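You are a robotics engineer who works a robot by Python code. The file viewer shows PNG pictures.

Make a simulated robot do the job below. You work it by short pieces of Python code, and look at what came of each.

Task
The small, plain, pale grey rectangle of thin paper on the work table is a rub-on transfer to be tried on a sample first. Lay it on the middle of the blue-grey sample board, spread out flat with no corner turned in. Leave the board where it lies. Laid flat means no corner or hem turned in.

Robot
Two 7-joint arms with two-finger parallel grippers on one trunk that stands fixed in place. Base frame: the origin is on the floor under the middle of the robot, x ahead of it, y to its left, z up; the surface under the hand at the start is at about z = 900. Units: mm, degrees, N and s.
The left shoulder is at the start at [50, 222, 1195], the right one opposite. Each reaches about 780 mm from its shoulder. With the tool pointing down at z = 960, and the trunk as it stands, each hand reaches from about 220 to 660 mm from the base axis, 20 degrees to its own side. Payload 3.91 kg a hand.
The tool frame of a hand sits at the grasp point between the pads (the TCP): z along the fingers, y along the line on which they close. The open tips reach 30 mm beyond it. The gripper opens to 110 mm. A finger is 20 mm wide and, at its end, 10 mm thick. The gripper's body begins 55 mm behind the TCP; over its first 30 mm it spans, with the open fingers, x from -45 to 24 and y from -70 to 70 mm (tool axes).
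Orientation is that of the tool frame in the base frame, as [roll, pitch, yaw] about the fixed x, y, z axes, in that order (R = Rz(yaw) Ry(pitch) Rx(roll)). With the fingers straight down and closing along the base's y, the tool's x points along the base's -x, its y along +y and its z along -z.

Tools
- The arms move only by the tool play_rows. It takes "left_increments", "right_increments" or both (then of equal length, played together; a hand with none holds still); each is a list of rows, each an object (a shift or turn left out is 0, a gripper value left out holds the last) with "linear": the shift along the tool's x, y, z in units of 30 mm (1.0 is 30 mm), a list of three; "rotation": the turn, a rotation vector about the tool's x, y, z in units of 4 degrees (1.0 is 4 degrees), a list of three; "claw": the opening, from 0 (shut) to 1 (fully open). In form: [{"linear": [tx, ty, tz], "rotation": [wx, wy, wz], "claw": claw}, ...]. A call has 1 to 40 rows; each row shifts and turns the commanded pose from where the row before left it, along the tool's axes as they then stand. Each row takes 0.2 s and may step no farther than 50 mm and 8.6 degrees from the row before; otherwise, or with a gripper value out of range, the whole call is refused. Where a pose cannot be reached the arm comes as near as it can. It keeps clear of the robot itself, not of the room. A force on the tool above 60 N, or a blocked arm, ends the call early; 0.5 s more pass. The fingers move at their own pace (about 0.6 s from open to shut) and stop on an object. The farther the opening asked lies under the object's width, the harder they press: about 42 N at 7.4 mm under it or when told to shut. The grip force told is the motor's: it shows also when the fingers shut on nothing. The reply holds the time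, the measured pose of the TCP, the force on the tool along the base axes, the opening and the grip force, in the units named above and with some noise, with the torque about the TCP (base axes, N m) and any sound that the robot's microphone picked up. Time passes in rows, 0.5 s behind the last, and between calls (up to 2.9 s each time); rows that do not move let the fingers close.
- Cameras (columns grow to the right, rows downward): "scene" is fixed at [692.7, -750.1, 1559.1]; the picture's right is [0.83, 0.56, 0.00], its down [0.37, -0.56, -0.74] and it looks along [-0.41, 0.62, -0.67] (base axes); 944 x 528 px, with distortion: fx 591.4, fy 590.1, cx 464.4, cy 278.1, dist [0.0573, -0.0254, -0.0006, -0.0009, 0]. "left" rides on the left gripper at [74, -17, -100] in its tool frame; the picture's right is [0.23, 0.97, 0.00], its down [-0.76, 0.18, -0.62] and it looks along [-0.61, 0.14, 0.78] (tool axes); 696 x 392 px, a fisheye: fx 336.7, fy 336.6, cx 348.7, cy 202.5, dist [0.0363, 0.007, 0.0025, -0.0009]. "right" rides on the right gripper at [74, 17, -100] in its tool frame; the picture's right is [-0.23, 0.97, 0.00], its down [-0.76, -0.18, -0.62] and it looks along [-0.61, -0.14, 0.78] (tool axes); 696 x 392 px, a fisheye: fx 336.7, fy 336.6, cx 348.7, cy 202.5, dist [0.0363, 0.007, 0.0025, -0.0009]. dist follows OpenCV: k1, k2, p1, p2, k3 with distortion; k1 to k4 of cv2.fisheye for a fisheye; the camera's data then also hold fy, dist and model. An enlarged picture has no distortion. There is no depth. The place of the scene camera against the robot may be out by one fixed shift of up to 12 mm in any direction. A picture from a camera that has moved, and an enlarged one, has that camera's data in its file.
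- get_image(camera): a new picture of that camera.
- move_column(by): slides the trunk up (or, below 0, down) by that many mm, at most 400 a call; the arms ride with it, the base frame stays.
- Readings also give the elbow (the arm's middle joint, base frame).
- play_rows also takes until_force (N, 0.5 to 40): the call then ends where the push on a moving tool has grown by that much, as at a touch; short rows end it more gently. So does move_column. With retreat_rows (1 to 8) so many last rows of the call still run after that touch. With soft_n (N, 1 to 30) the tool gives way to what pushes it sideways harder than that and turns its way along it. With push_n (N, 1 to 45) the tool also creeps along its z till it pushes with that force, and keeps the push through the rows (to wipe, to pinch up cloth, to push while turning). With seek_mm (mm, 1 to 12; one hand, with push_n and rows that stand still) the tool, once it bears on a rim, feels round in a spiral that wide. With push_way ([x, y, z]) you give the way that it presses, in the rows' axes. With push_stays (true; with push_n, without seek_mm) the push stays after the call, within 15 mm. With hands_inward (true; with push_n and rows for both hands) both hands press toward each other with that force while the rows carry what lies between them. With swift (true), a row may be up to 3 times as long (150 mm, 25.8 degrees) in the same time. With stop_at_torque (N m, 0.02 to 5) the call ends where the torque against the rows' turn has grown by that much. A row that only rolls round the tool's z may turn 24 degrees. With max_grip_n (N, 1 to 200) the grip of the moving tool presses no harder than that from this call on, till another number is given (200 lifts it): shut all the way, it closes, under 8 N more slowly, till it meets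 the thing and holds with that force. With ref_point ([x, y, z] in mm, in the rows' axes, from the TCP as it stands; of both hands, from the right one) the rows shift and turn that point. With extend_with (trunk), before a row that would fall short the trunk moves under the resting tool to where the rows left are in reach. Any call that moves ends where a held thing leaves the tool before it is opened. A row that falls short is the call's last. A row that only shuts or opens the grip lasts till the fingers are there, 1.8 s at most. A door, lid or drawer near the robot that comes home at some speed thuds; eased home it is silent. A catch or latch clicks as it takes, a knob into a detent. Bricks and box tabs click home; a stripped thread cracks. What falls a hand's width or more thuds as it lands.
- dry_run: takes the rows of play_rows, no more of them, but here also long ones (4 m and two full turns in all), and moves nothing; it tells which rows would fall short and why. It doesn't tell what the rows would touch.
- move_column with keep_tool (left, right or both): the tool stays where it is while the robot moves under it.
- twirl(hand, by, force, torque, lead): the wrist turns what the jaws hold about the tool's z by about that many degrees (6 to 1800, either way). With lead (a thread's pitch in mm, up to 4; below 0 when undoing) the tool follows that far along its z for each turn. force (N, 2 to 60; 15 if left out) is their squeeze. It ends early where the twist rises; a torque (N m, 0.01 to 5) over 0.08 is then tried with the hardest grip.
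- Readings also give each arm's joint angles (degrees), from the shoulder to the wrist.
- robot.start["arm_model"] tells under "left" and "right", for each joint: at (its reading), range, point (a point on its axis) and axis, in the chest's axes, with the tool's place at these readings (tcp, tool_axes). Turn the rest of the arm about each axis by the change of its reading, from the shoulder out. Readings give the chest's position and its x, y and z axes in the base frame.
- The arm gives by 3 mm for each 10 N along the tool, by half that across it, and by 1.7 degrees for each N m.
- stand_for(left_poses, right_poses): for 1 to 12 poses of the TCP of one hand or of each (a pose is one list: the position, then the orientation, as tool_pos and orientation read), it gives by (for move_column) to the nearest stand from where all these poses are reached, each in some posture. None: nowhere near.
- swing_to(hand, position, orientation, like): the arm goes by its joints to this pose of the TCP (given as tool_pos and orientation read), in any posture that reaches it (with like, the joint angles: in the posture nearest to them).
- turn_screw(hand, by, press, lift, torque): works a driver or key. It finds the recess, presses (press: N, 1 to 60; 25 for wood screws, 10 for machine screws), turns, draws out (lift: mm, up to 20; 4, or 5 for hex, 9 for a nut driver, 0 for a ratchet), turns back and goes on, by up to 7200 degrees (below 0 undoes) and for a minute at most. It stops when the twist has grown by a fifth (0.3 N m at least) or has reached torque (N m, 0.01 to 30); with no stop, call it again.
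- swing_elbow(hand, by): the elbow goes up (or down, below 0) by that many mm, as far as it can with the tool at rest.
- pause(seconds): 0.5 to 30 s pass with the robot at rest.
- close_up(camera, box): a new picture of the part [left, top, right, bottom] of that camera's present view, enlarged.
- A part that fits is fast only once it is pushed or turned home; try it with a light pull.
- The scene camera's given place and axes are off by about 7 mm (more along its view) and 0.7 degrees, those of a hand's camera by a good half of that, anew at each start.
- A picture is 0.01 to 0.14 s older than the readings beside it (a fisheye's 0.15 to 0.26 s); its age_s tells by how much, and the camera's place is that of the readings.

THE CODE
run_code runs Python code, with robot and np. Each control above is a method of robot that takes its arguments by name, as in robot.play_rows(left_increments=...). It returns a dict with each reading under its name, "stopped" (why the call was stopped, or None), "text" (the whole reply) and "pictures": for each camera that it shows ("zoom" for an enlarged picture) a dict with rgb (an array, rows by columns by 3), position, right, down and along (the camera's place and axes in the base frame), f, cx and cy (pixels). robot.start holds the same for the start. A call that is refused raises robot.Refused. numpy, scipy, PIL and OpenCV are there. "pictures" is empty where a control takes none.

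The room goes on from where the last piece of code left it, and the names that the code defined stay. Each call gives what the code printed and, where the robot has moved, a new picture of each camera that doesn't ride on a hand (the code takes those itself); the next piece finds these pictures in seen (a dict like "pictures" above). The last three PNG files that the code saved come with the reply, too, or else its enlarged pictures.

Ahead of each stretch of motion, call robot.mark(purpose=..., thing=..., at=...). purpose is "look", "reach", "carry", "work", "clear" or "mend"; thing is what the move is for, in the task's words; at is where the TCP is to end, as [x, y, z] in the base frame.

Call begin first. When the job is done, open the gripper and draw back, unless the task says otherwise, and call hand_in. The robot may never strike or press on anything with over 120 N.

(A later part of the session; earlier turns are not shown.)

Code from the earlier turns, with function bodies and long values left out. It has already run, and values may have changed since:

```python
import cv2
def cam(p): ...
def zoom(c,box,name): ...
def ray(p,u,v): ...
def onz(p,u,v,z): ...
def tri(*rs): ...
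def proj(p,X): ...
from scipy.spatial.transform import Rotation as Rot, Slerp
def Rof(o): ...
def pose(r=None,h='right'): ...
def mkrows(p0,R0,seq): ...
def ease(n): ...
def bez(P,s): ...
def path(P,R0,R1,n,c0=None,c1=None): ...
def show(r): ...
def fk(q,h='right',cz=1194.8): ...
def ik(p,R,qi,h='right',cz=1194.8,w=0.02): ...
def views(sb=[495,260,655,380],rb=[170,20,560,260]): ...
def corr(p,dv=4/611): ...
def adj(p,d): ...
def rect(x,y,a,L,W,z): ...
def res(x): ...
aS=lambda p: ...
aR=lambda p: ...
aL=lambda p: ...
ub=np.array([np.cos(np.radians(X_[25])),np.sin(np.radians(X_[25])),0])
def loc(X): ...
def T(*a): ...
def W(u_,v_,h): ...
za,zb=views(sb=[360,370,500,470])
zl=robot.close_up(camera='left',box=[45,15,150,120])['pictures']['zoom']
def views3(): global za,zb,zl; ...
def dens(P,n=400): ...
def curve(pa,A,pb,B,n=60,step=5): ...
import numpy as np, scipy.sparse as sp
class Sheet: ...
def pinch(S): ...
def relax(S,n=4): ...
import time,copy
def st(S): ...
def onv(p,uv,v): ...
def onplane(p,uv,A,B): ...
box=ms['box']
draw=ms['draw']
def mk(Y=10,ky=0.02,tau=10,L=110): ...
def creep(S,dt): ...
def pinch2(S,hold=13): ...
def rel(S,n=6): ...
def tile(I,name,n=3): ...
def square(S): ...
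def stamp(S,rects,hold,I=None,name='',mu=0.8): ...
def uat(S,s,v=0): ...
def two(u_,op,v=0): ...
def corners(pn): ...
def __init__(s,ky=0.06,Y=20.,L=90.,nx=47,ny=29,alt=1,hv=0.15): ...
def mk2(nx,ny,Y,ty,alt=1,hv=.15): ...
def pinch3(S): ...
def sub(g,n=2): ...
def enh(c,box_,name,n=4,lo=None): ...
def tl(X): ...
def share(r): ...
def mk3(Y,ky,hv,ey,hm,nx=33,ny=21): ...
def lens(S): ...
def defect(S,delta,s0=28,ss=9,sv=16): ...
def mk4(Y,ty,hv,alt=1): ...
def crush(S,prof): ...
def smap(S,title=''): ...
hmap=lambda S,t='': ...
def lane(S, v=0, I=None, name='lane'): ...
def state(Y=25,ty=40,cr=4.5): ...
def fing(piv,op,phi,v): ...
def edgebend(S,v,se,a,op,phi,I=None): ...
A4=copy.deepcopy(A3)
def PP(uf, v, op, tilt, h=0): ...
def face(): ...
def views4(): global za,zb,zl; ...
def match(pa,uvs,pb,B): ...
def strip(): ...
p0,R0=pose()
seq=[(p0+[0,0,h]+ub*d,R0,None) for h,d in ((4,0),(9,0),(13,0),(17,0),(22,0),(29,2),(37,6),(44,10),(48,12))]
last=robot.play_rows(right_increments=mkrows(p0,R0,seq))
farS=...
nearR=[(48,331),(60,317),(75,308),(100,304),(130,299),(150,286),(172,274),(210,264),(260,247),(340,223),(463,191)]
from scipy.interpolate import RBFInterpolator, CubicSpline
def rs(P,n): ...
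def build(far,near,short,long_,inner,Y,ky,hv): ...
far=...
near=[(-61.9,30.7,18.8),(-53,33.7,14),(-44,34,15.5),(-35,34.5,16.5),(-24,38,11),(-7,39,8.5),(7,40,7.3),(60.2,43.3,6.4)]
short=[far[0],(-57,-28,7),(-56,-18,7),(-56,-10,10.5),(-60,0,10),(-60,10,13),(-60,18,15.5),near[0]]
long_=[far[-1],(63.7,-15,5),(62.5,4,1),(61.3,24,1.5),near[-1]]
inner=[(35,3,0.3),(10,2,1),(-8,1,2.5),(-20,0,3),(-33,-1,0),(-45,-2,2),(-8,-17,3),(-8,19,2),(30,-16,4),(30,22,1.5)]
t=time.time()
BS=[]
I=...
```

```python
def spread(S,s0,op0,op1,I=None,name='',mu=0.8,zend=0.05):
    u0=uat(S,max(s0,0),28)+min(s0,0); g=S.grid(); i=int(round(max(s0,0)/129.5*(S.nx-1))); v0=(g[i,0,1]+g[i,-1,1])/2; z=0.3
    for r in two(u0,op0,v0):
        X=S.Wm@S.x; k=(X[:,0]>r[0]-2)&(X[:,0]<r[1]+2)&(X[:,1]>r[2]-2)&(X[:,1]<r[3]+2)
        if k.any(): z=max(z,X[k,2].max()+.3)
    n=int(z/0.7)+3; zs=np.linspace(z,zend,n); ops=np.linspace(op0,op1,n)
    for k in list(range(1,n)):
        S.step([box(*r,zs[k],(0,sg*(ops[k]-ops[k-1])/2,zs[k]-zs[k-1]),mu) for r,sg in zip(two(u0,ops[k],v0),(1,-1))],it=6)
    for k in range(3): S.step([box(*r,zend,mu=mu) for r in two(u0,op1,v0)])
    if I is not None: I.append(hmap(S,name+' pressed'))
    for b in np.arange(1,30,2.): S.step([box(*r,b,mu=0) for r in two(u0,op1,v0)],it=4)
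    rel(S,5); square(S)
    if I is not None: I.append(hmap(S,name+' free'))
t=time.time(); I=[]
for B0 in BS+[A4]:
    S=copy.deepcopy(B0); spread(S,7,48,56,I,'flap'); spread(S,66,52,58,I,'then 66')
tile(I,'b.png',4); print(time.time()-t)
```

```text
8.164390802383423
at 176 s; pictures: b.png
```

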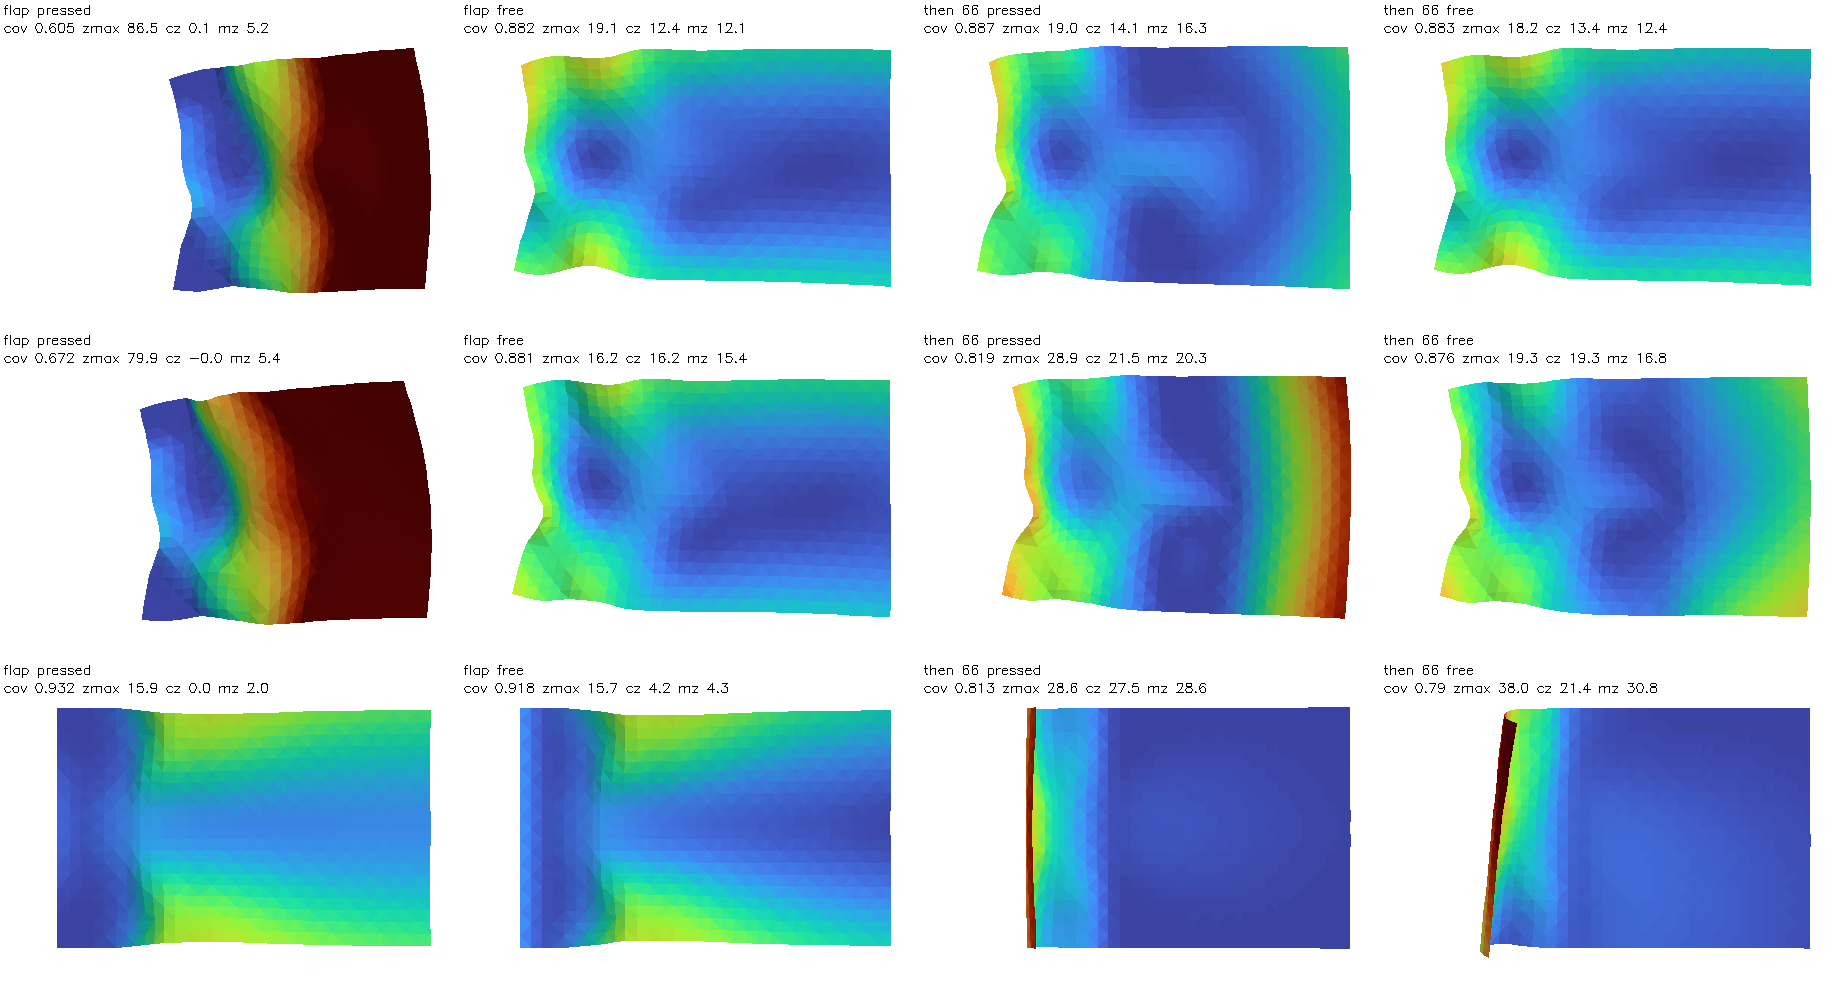

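```python
t=time.time(); I=[]; L=[]
for B0 in BS+[A4]:
    I.append(hmap(B0,'now'))
    for o in [(0,31,14,26,12),(0,31,14,26,19),(0,24,14,25,19)]:
        S=copy.deepcopy(B0); S.kc=10; S.x[:,1]-=S.grid()[S.nx//4,S.ny//2,1]; gb=edgebend(S,*o); I.append(hmap(S,str(o)))
        if o[1]==31 and o[4]==19: L+=[('bent',gb),('free',S.grid())]
tile(I,'b.png',4); draw(L,'c.png'); print(time.time()-t)
```

```text
22.60939884185791
at 176 s; pictures: b.png, c.png
```

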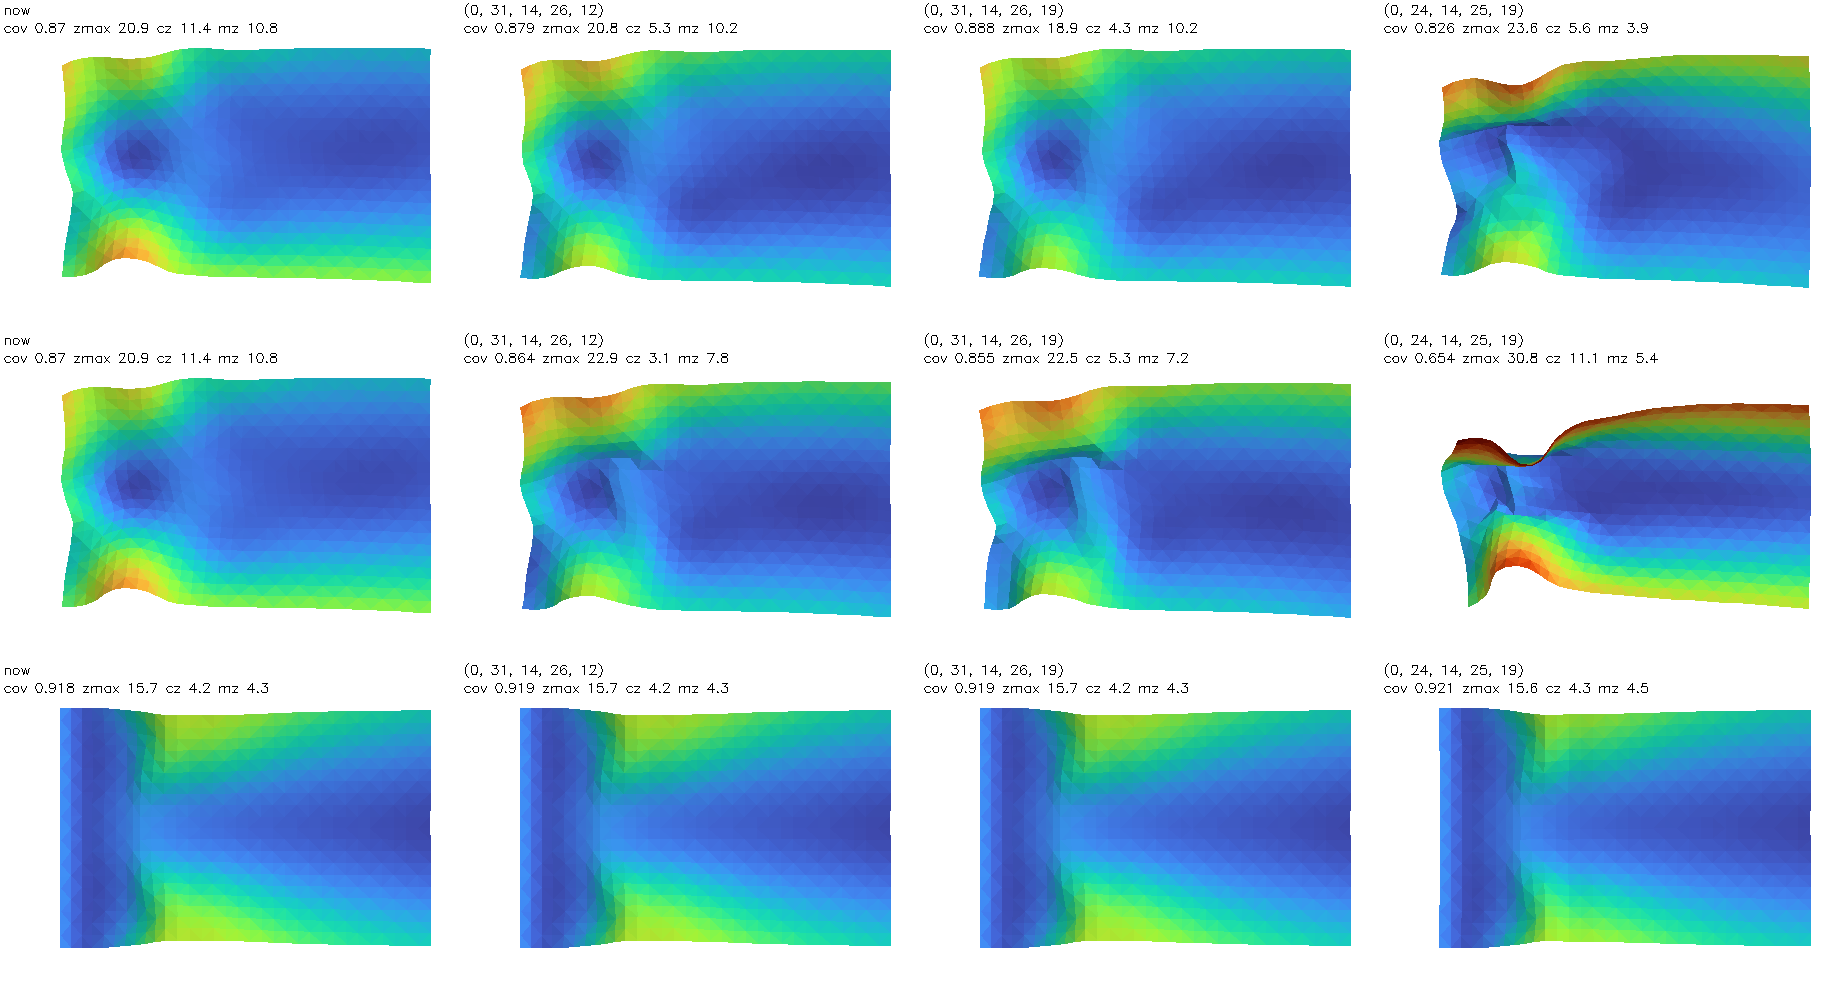

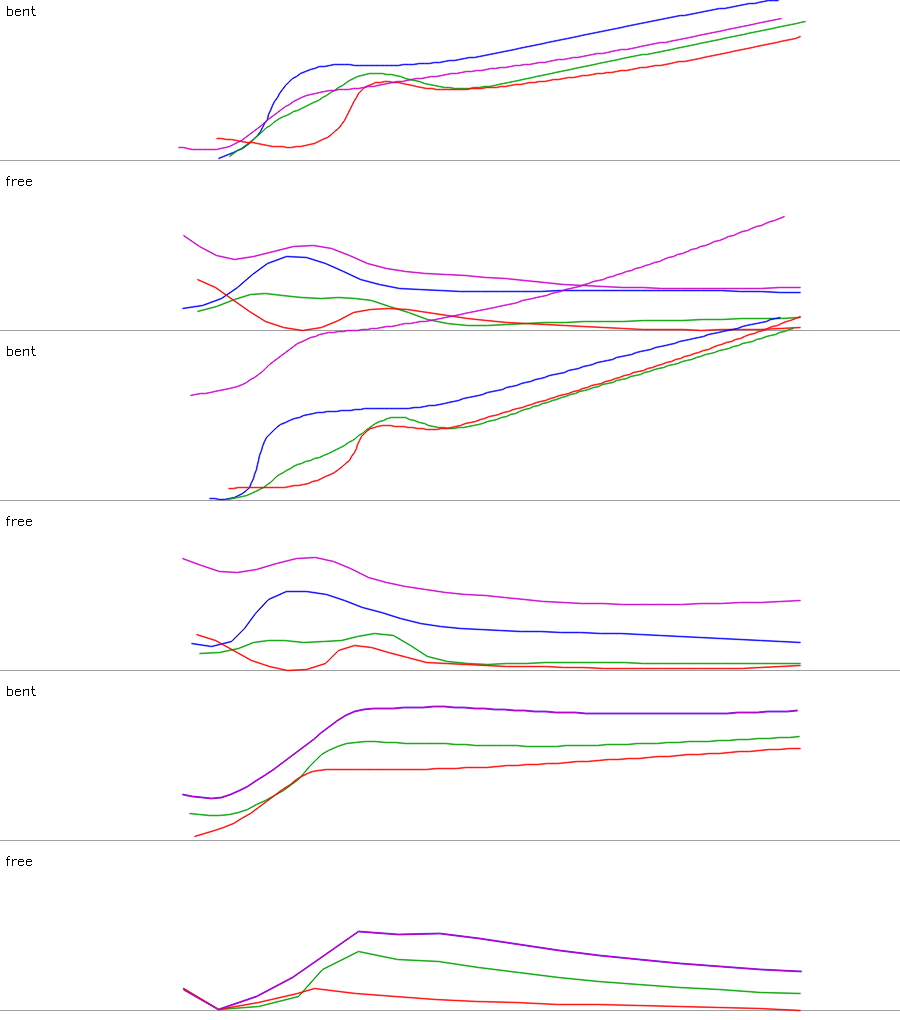

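```python
def metric(S,du=3.2,dv=5.5):
    d=S.m[S.E[:,0]]-S.m[S.E[:,1]]; c=(S.m[S.E[:,0]]+S.m[S.E[:,1]])/2; d2=d.copy()
    d2[:,0]*=1-(1+(du-1)*np.exp(-.5*((c[:,1]+1)/15)**2))*np.exp(-.5*((c[:,0]-28.3)/6)**2)/(6*2.5066)
    d2[:,1]*=1-dv*np.clip(1-c[:,0]/30,0,1)*np.exp(-.5*((c[:,1]+4)/12)**2)/(12*2.5066)
    S.l0=np.linalg.norm(d2,axis=1)
def fit(S):
    B0=BS[0].grid(); k=2 if S.nx==17 else 1; tgt=B0[::k,::k].reshape(-1,3).copy(); metric(S); ty=S.ty; S.ty=ty*50
    g=np.arange(S.nx*S.ny).reshape(S.nx,S.ny); bd=np.unique(np.r_[g[0],g[-1],g[:,0],g[:,-1]])
    S.x=tgt.copy(); S.t0=S.ang(S.x)
    for it in range(26):
        S.step(it=8)
        e=tgt[bd]-S.x[bd]; e[:,:2]-=e[:,:2].mean(0)
        D=RBFInterpolator(S.m[bd,:2],e,kernel='linear',smoothing=2)(S.m[:,:2])
        S.t0+=0.6*(S.ang(S.x+D)-S.ang(S.x))
    rel(S,5); S.ty=np.maximum(ty,np.abs(S.ang(S.x)-S.t0)); e=tgt[bd]-S.x[bd]; e[:,:2]-=e[:,:2].mean(0); print('fit',np.sqrt((e**2).mean(0))); square(S); return S
t=time.time(); FS_=[]
for S in (mk4(25,38,0.02),mk3(50,0.05,0.2,1,1)):
    S.kc=10; FS_.append(fit(S))
I=[]
for B0 in FS_:
    I.append(hmap(B0,'now'))
    for o in [(0,30,14,26,19),(0,37,14,26,19)]:
        S=copy.deepcopy(B0); S.x[:,1]-=S.grid()[S.nx//4,S.ny//2,1]; edgebend(S,*o); I.append(hmap(S,str(o)))
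    for o in [(7,48,56),(30,46,54),(50,50,56),(66,52,57),(85,52,56)]:
        S=copy.deepcopy(B0); spread(S,*o); I.append(hmap(S,'spread '+str(o)))
tile(I,'b.png',4); print(time.time()-t)
```

```text
fit [1.6 1.3 0.7]
fit [1.6 2.1 4.7]
22.20457363128662
at 176 s; pictures: b.png
```

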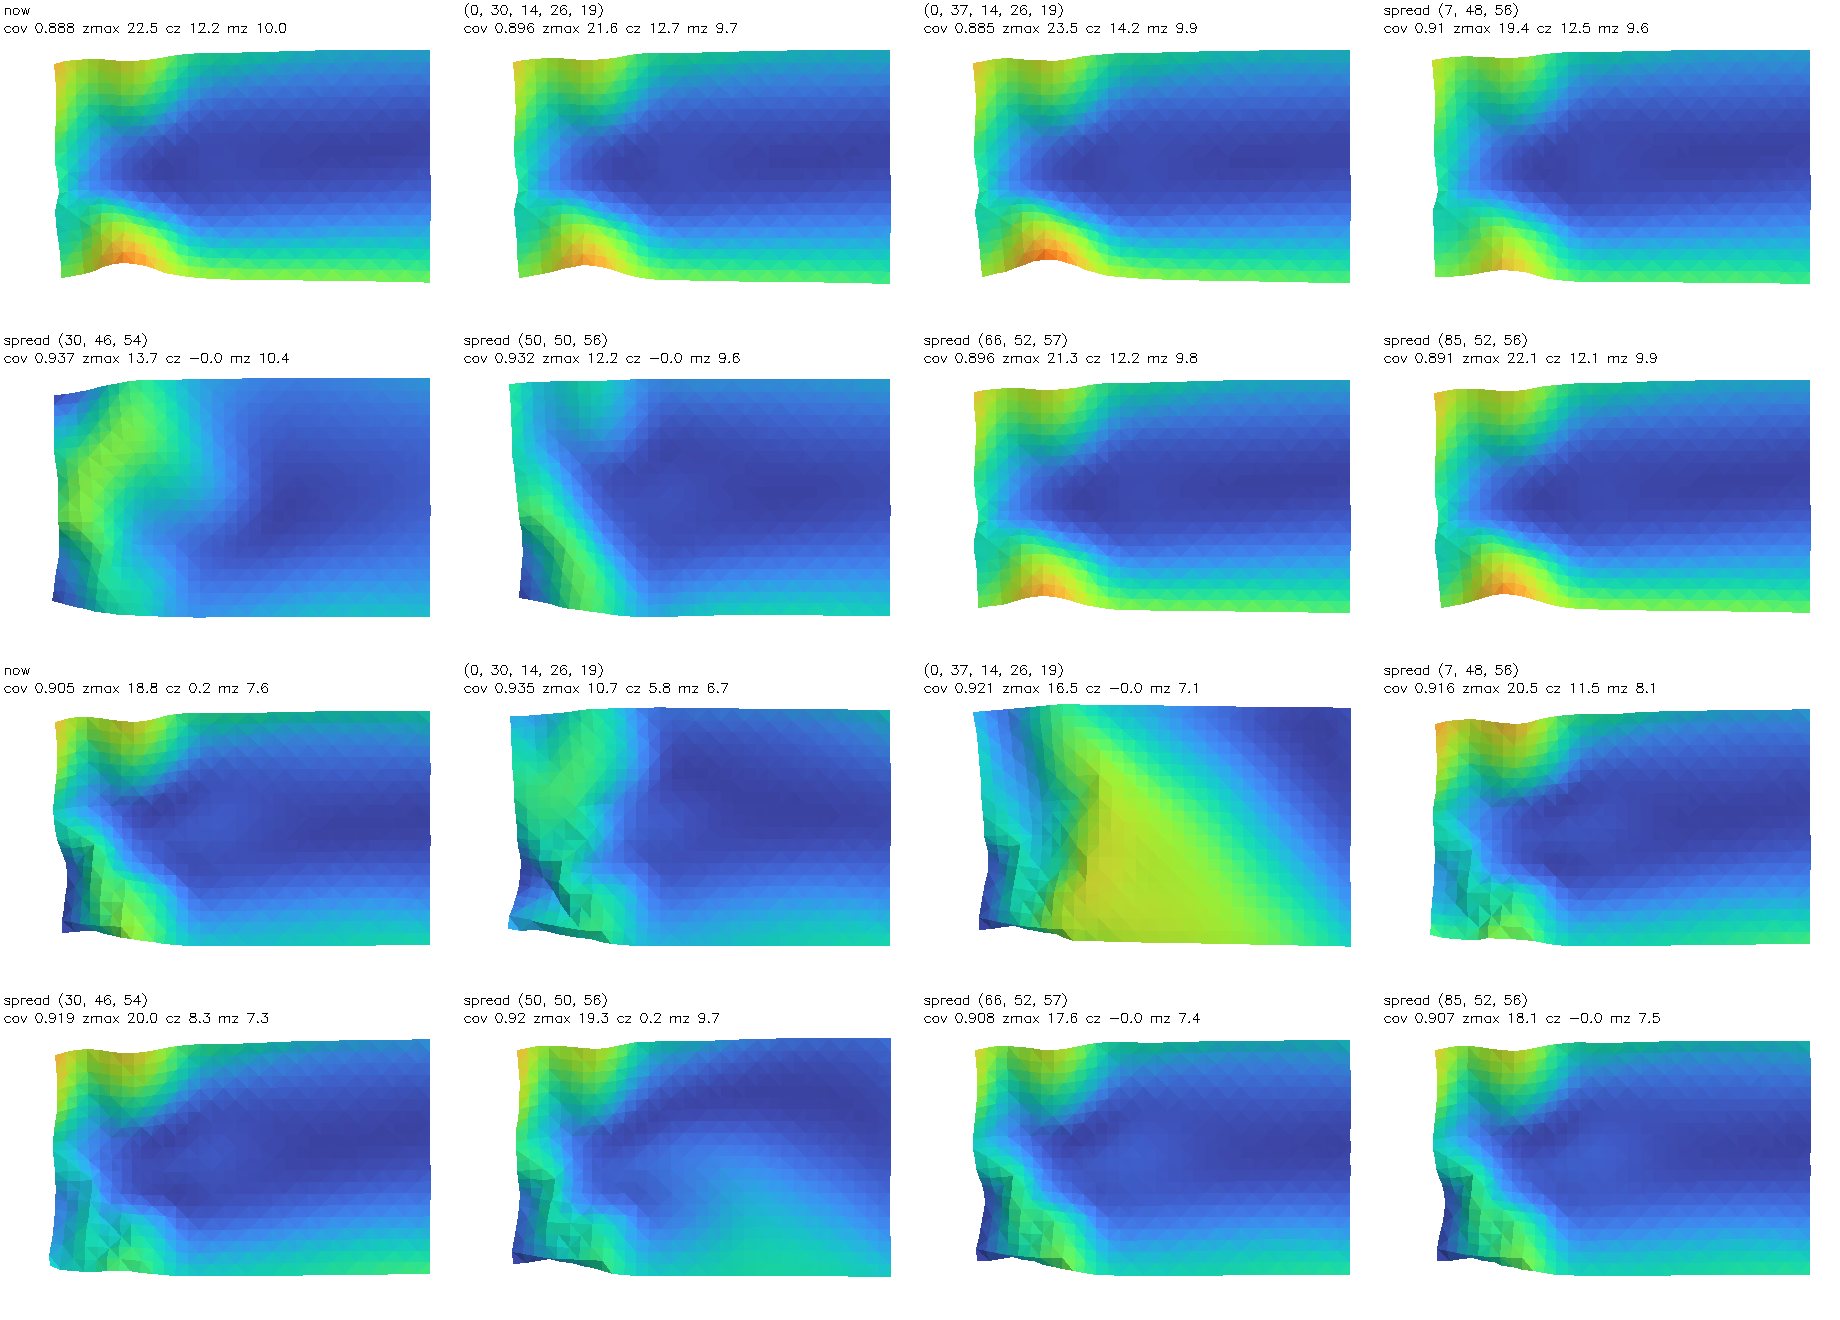

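```python
p0,R0=pose()
R1=Rof([180,0,55.8]); tg=W(-16.5,0.6,24)
w=np.array([2,5,8,8.4,8.4,8.4,8.4,8.4,8.4,8.4,8,5.5,2.7]);s_=np.cumsum(w)/w.sum()
sl=Slerp([0,1],Rot.concatenate([R0,R1])); seq=[]
for k,s1 in enumerate(s_):
    P=p0+(tg-p0)*s1; P[2]=tg[2]+[2,4,5,5,5,5,5,5,4,3,2,0,-3][k]
    seq.append((P,sl(min(s1,1)),max(50,98-8*(k+1))/110))
for h,o in ((17,50),(13,50),(9.5,50),(6.5,53.3),(4,53.3),(2,56.6)): seq.append((W(-16.5,0.6,h),R1,o/110))
robot.mark(purpose='work',thing='press the sides of the rub-on transfer paper flat',at=W(-16.5,0.6,0).tolist())
last=robot.play_rows(right_increments=mkrows(p0,R0,seq)); print(loc(pose()[0]))
last=robot.play_rows(right_increments=[{'linear':[0,0,1/30]}]*2+[{}]*4,push_n=12); share(last); print(loc(pose()[0]))
views3()
```

```text
[-16.1   2.2  29.8]
F(y,x,z) -0.5 -1.4 13.62 CoP y -11.9 x -1.3 grip 56.3 0.3 [-180.0, 0.0, 55.6]
[-15.    0.9  29.9]
at 182 s; pictures: scene, a.png, b.png, c.png
```

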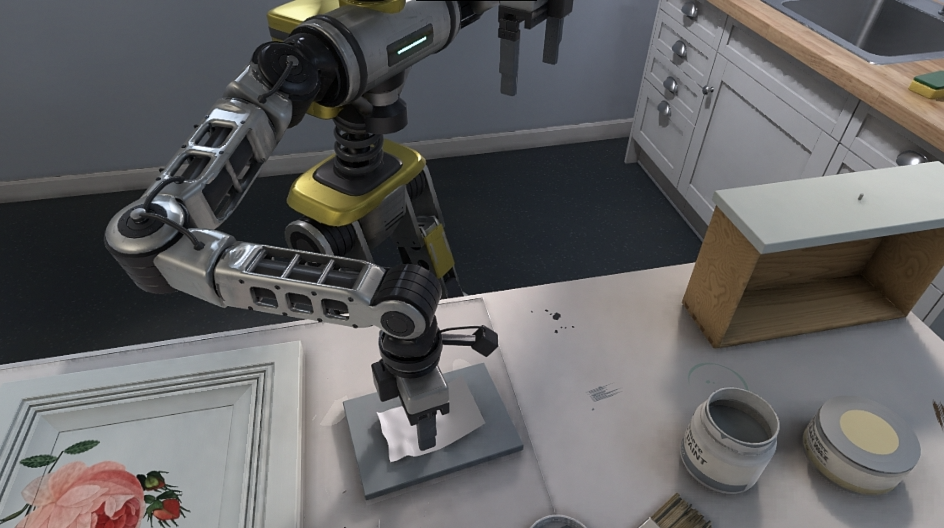

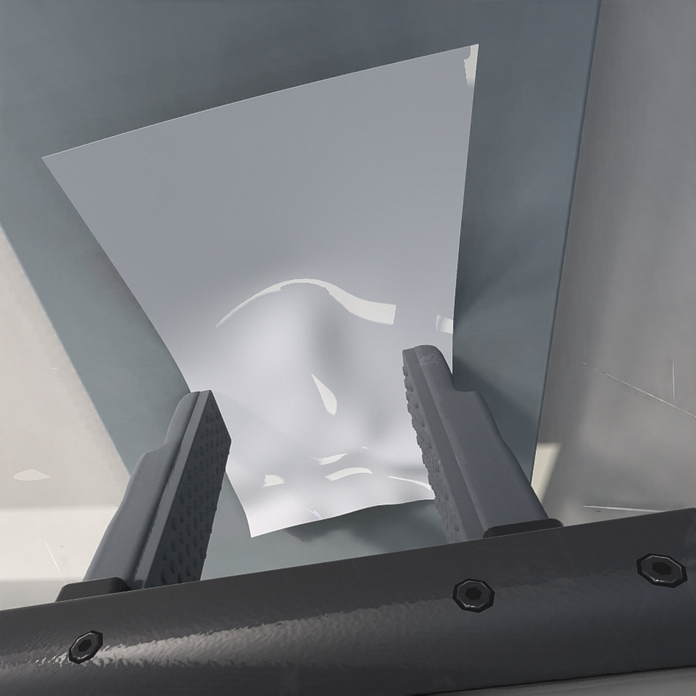

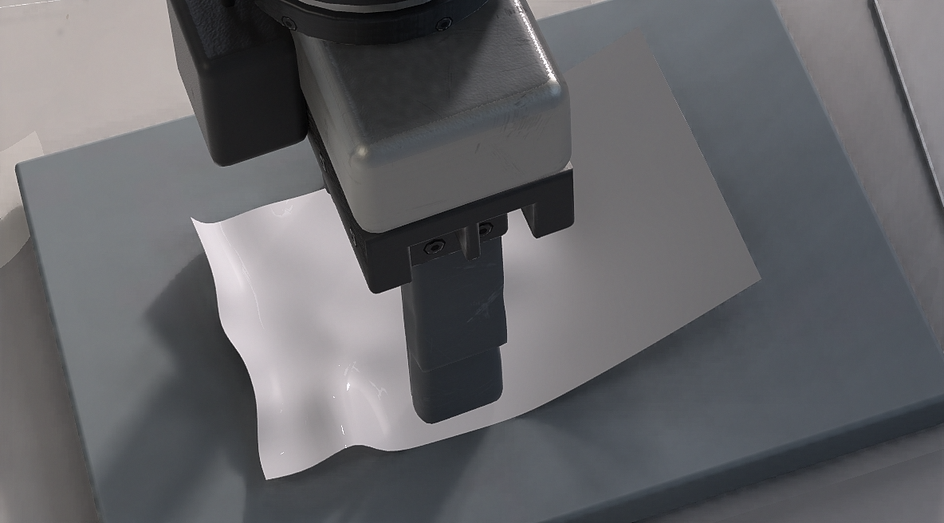

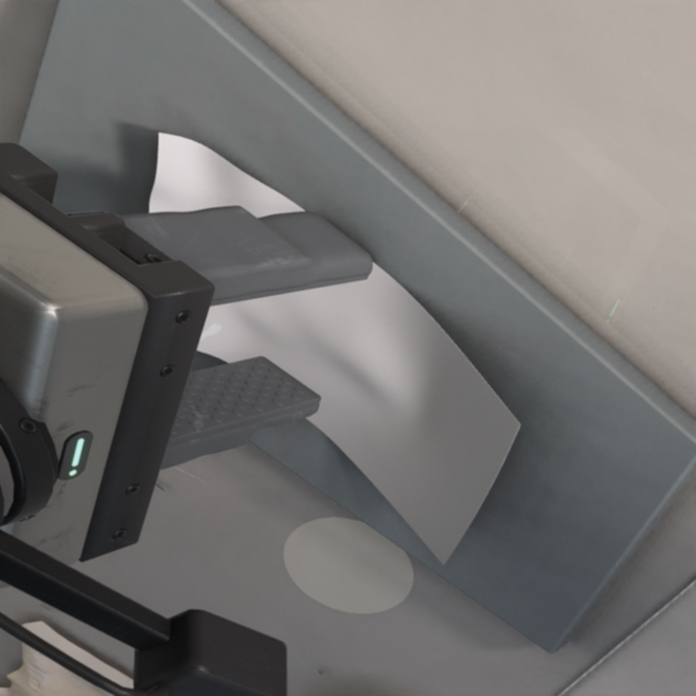

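```python
last=robot.play_rows(right_increments=[{'rotation':[0.25/4,0,0]},{},{'claw':60.6/110},{},{}],push_n=20); share(last); print(loc(pose()[0]))
views3()
```

```text
F(y,x,z) 0.2 -0.4 19.15 CoP y 0.9 x -5.6 grip 60.3 0.1 [-180.0, -0.2, 55.4]
[-14.6  -0.3  29.5]
at 183 s; pictures: scene, a.png, b.png, c.png
```

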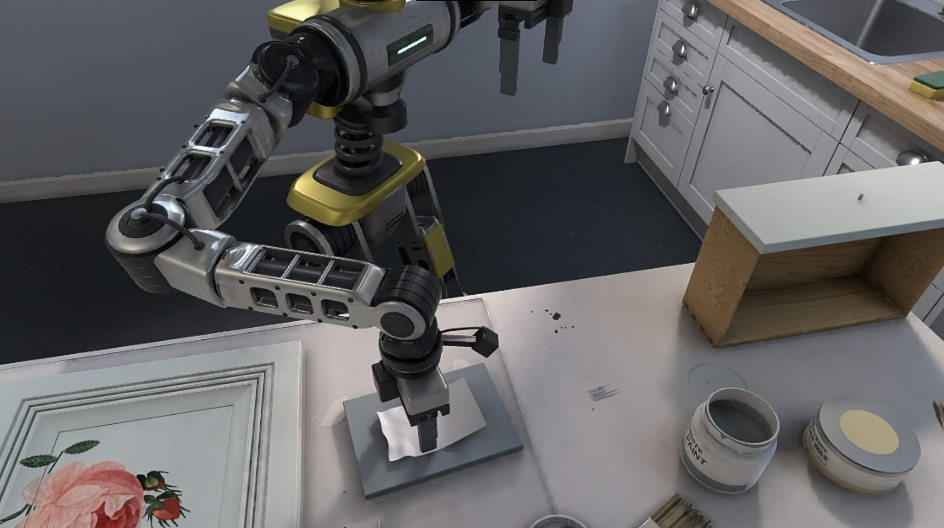

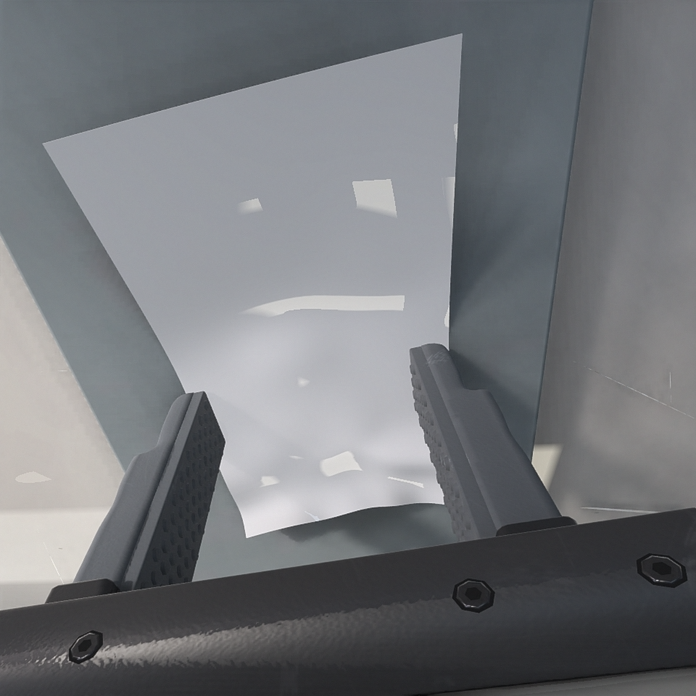

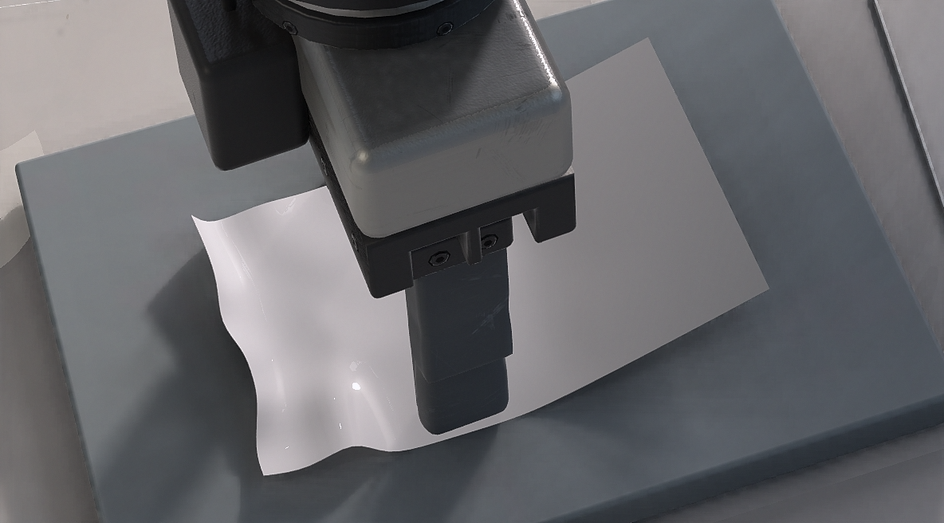

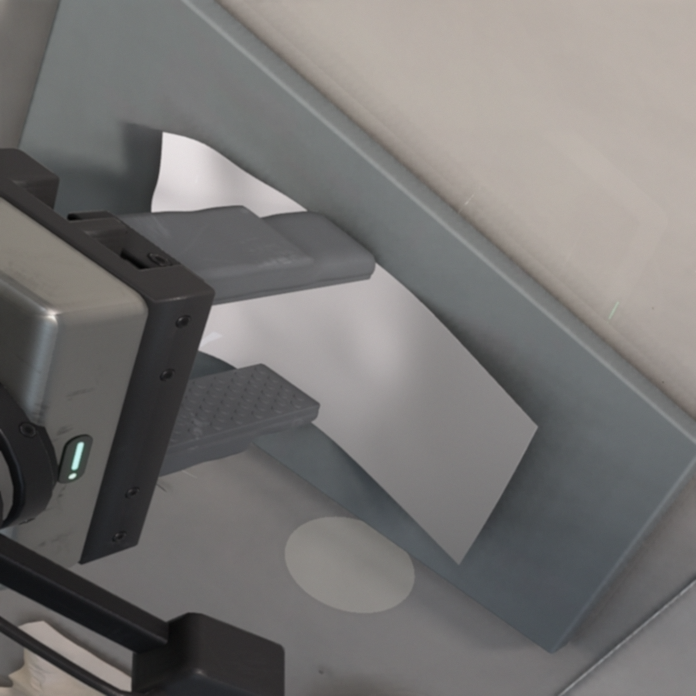

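```python
corners({'NL':dict(l=(539,428),r=(42,144),s=(648,37)),'FL':dict(s=(769,289),l=(459,564),r=(462,33)),'NS':dict(s=(190,214),l=(162,130),r=(246,539)),'FS':dict(s=(263,475),r=(442,504))})
last=robot.pause(seconds=3)
p0,R0=pose()
seq=[(p0+[0,0,h],R0,None) for h in (3,6,9,13,18,24,30,34)]
robot.mark(purpose='clear',thing='rub-on transfer paper',at=(p0+[0,0,28]).tolist())
last=robot.play_rows(right_increments=mkrows(p0,R0,seq)); print(loc(pose()[0]))
views3()
```

```text
NL (array([59.7, 39.5, 19.4]), [0.6, 0.9, 0.3])
FL (array([ 61.9, -40. ,  19.8]), [0.4, 1.0, 1.4])
NS (array([-62.2,  31.5,  11.3]), [0.4, 1.1, 0.8])
FS (array([-62. , -39.2,   5. ]), [0.0, 0.0])
[-16.2   1.   53.1]
at 188 s; pictures: scene, a.png, b.png, c.png
```

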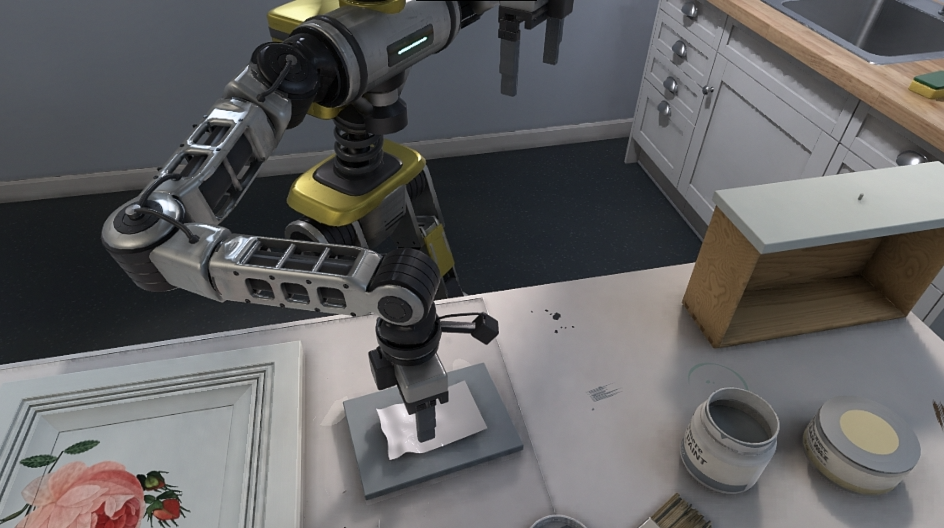

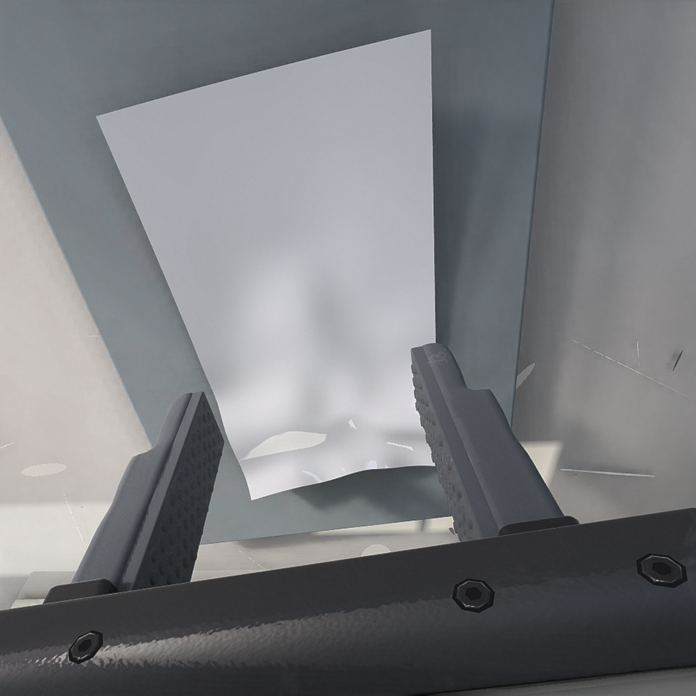

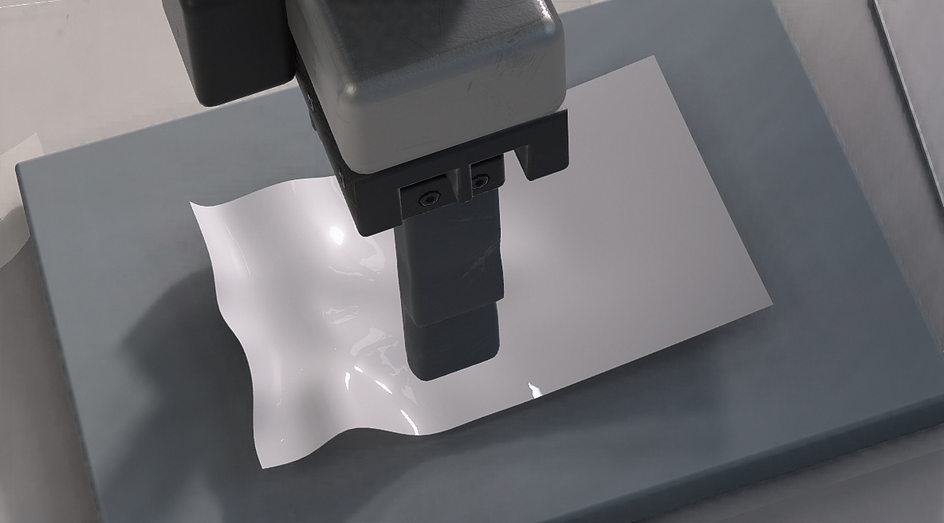

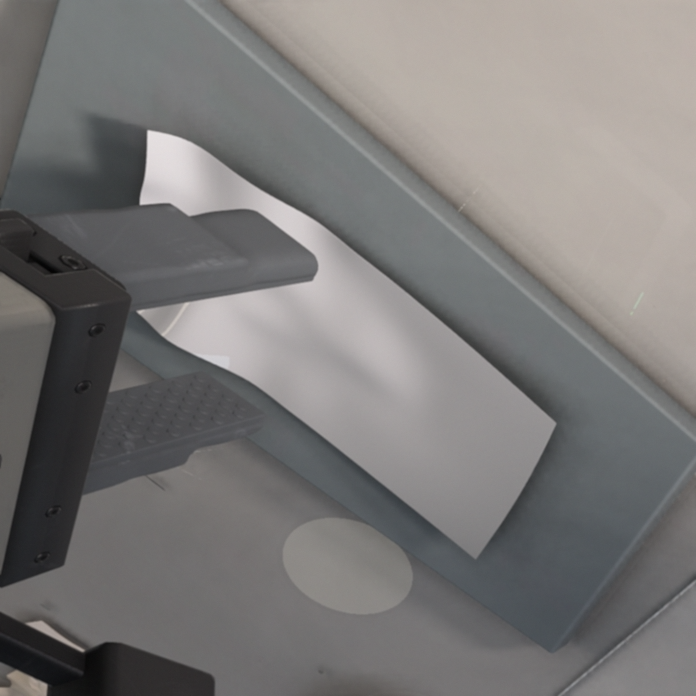

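```python
corners({'NL':dict(l=(558,424),r=(96,117),s=(653,55)),'FL':dict(s=(774,304),l=(477,559),r=(431,29)),'NS':dict(s=(189,201),l=(146,129),r=(252,500)),'FS':dict(s=(262,469),r=(434,466))})
farS=[(262,469),(290,461),(320,448),(340,434),(360,428),(385,429),(410,434),(428,435),(460,426),(540,397),(650,352),(774,304)]
match(aL(zl),[(138,313),(155,330),(175,345),(200,358),(225,368),(250,382),(280,404),(340,452),(420,512)],aS(zb),farS)
nearR=[(252,500),(243,470),(230,445),(215,400),(200,370),(175,303),(140,215),(96,117)]
match(aS(zb),[(205,206),(225,203),(250,194),(280,183),(310,178),(330,176),(600,77)],aR(za),nearR)
match(aR(za),[(280,492),(310,484),(335,478),(355,471),(380,468),(410,465)],aS(zb),[(189,201),(205,240),(215,280),(218,308),(230,330),(243,348),(251,380),(253,420),(256,448),(262,469)])
print('board',[loc(onz(aS(zb),15,165,913.7))],[loc(onz(aR(za),*uv,913.7)) for uv in [(552,20),(512,420),(20,160),(145,430),(220,543),(440,517)]])
```

```text
NL (array([61.6, 40.7,  9.6]), [0.3, 0.2, 0.4])
FL (array([ 63.8, -39.2,  10.5]), [0.4, 0.3, 0.5])
NS (array([-61.7,  32. ,  15.9]), [0.1, 0.3, 0.2])
FS (array([-62.3, -39.1,   8.1]), [0.3, 0.3])
(138, 313) [(array([302., 456.]), array([-52.8, -40.2,   9.7]))]
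(155, 330) [(array([329., 442.]), array([-46.1, -40. ,  11.8]))]
(175, 345) [(array([357., 429.]), array([-39.3, -39.4,  12.6]))]
(200, 358) [(array([382., 429.]), array([-33.5, -39.8,  10. ]))]
(225, 368) [(array([404., 433.]), array([-28.6, -40.1,   6.1]))]
(250, 382) [(array([431., 434.]), array([-22.4, -40.9,   3.3]))]
(280, 404) [(array([473., 421.]), array([-12.3, -40.9,   3.3]))]
(340, 452) [(array([562., 388.]), array([  9.7, -40.6,   5.3]))]
(420, 512) [(array([682., 340.]), array([ 40.1, -39.1,   7.7]))]
(205, 206) [(array([247., 484.]), array([-57.8,  33.4,  10.3]))]
(225, 203) [(array([243., 471.]), array([-52.8,  34.1,   8.1]))]
(250, 194) [(array([236., 457.]), array([-46.3,  35.1,   7.5]))]
(280, 183) [(array([229., 441.]), array([-38.5,  35.9,   7.4]))]
(310, 178) [(array([222., 420.]), array([-30.8,  36.8,   4.7]))]
(330, 176) [(array([216., 404.]), array([-25.6,  37.7,   1.9]))]
(600, 77) [(array([127., 186.]), array([46.4, 39.4,  8.7]))]
(280, 492) [(array([205., 240.]), array([-60.4,  20.7,  14.5]))]
(310, 484) [(array([216., 287.]), array([-60.8,   9.1,  11.5]))]
(335, 478) [(array([227., 324.]), array([-60.7,  -0.8,   9.9]))]
(355, 471) [(array([244., 350.]), array([-58.7,  -8.8,   9.7]))]
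(380, 468) [(array([251., 386.]), array([-59.2, -18.4,   9.2]))]
(410, 465) [(array([255., 437.]), array([-61.6, -30.1,   6.8]))]
board [array([-99.2,  68.6,   0. ])] [array([ 61.2, -69.6,   0. ]), array([-51.7, -69.6,   0. ]), array([56.5, 68.8,  0. ]), array([-33.2,  68.8,   0. ]), array([-99.2,  58.4,   0. ]), array([-98.8, -42.5,   0. ])]
at 188 s; pictures: none, as the robot has not moved
```

```python
far=[(-62.3,-39.1,8.1),(-52.8,-39.8,9),(-46,-39.7,11.3),(-39.3,-39.3,12.2),(-33.5,-39.6,9.8),(-28.6,-40,6.1),(-22.4,-40.7,3.2),(-12.3,-40.7,3),(9.7,-40.4,5),(40,-39.4,7.9),(63.8,-39.2,10.5)]
near=[(-61.7,32,15.9),(-57.8,33.1,12),(-52.8,34,10),(-46.3,35.1,9),(-38.5,36.1,8.5),(-30.8,37.4,6),(-24,38.5,3.3),(0,39.3,3.5),(30,40,6.3),(61.6,40.7,9.6)]
short=[far[0],(-61.6,-30.1,6.8),(-59.2,-18.4,9.2),(-58.7,-8.8,9.7),(-60.7,-0.8,9.9),(-60.8,9.1,11.5),(-60.4,20.7,14.5),near[0]]
long_=[far[-1],(63.4,-19,7.3),(62.9,1,6),(62.3,21,7),near[-1]]
inner=[(35,0,2.5),(15,0,1),(-8,0,4),(-22,0,2.5),(-35,-1,2),(-47,-2,3),(-10,-20,0),(-10,20,0),(30,-20,3),(30,20,2.5)]
O=np.array(far+long_[1:]+near[::-1][1:]+short[::-1][1:-1],np.float32)[:,:2].copy(); M=cv2.moments(O)
print('cover',cv2.contourArea(O)/129.4/79.6,'hull',cv2.contourArea(cv2.convexHull(O))/129.4/79.6,'centre',M['m10']/M['m00'],M['m01']/M['m00'])
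BS=[build(far,near,short,long_,inner,40,0.02,0.35)]
t=time.time(); FS_=[]
for S in (mk4(25,38,0.02),mk4(25,12,0.3)):
    S.kc=10; FS_.append(fit(S))
I=[]
for B0 in FS_+BS:
    I.append(hmap(B0,'now'))
    for o in [(7,48,52),(22,50,54),(56,2,2)]:
        S=copy.deepcopy(B0); spread(S,*o); I.append(hmap(S,'spread '+str(o)))
tile(I,'b.png',4); print(time.time()-t)
```

```text
cover 0.9389174521538457 hull 0.9516982193160857 centre 1.9787546805168381 -0.8039830940844532
len 129.4
len 127.2
len 72.7
len 80.4
area 0.9632210561981763
fit [0.9 0.5 4.8]
fit [0.9 0.5 4.8]
9.682492733001709
at 188 s; pictures: b.png
```

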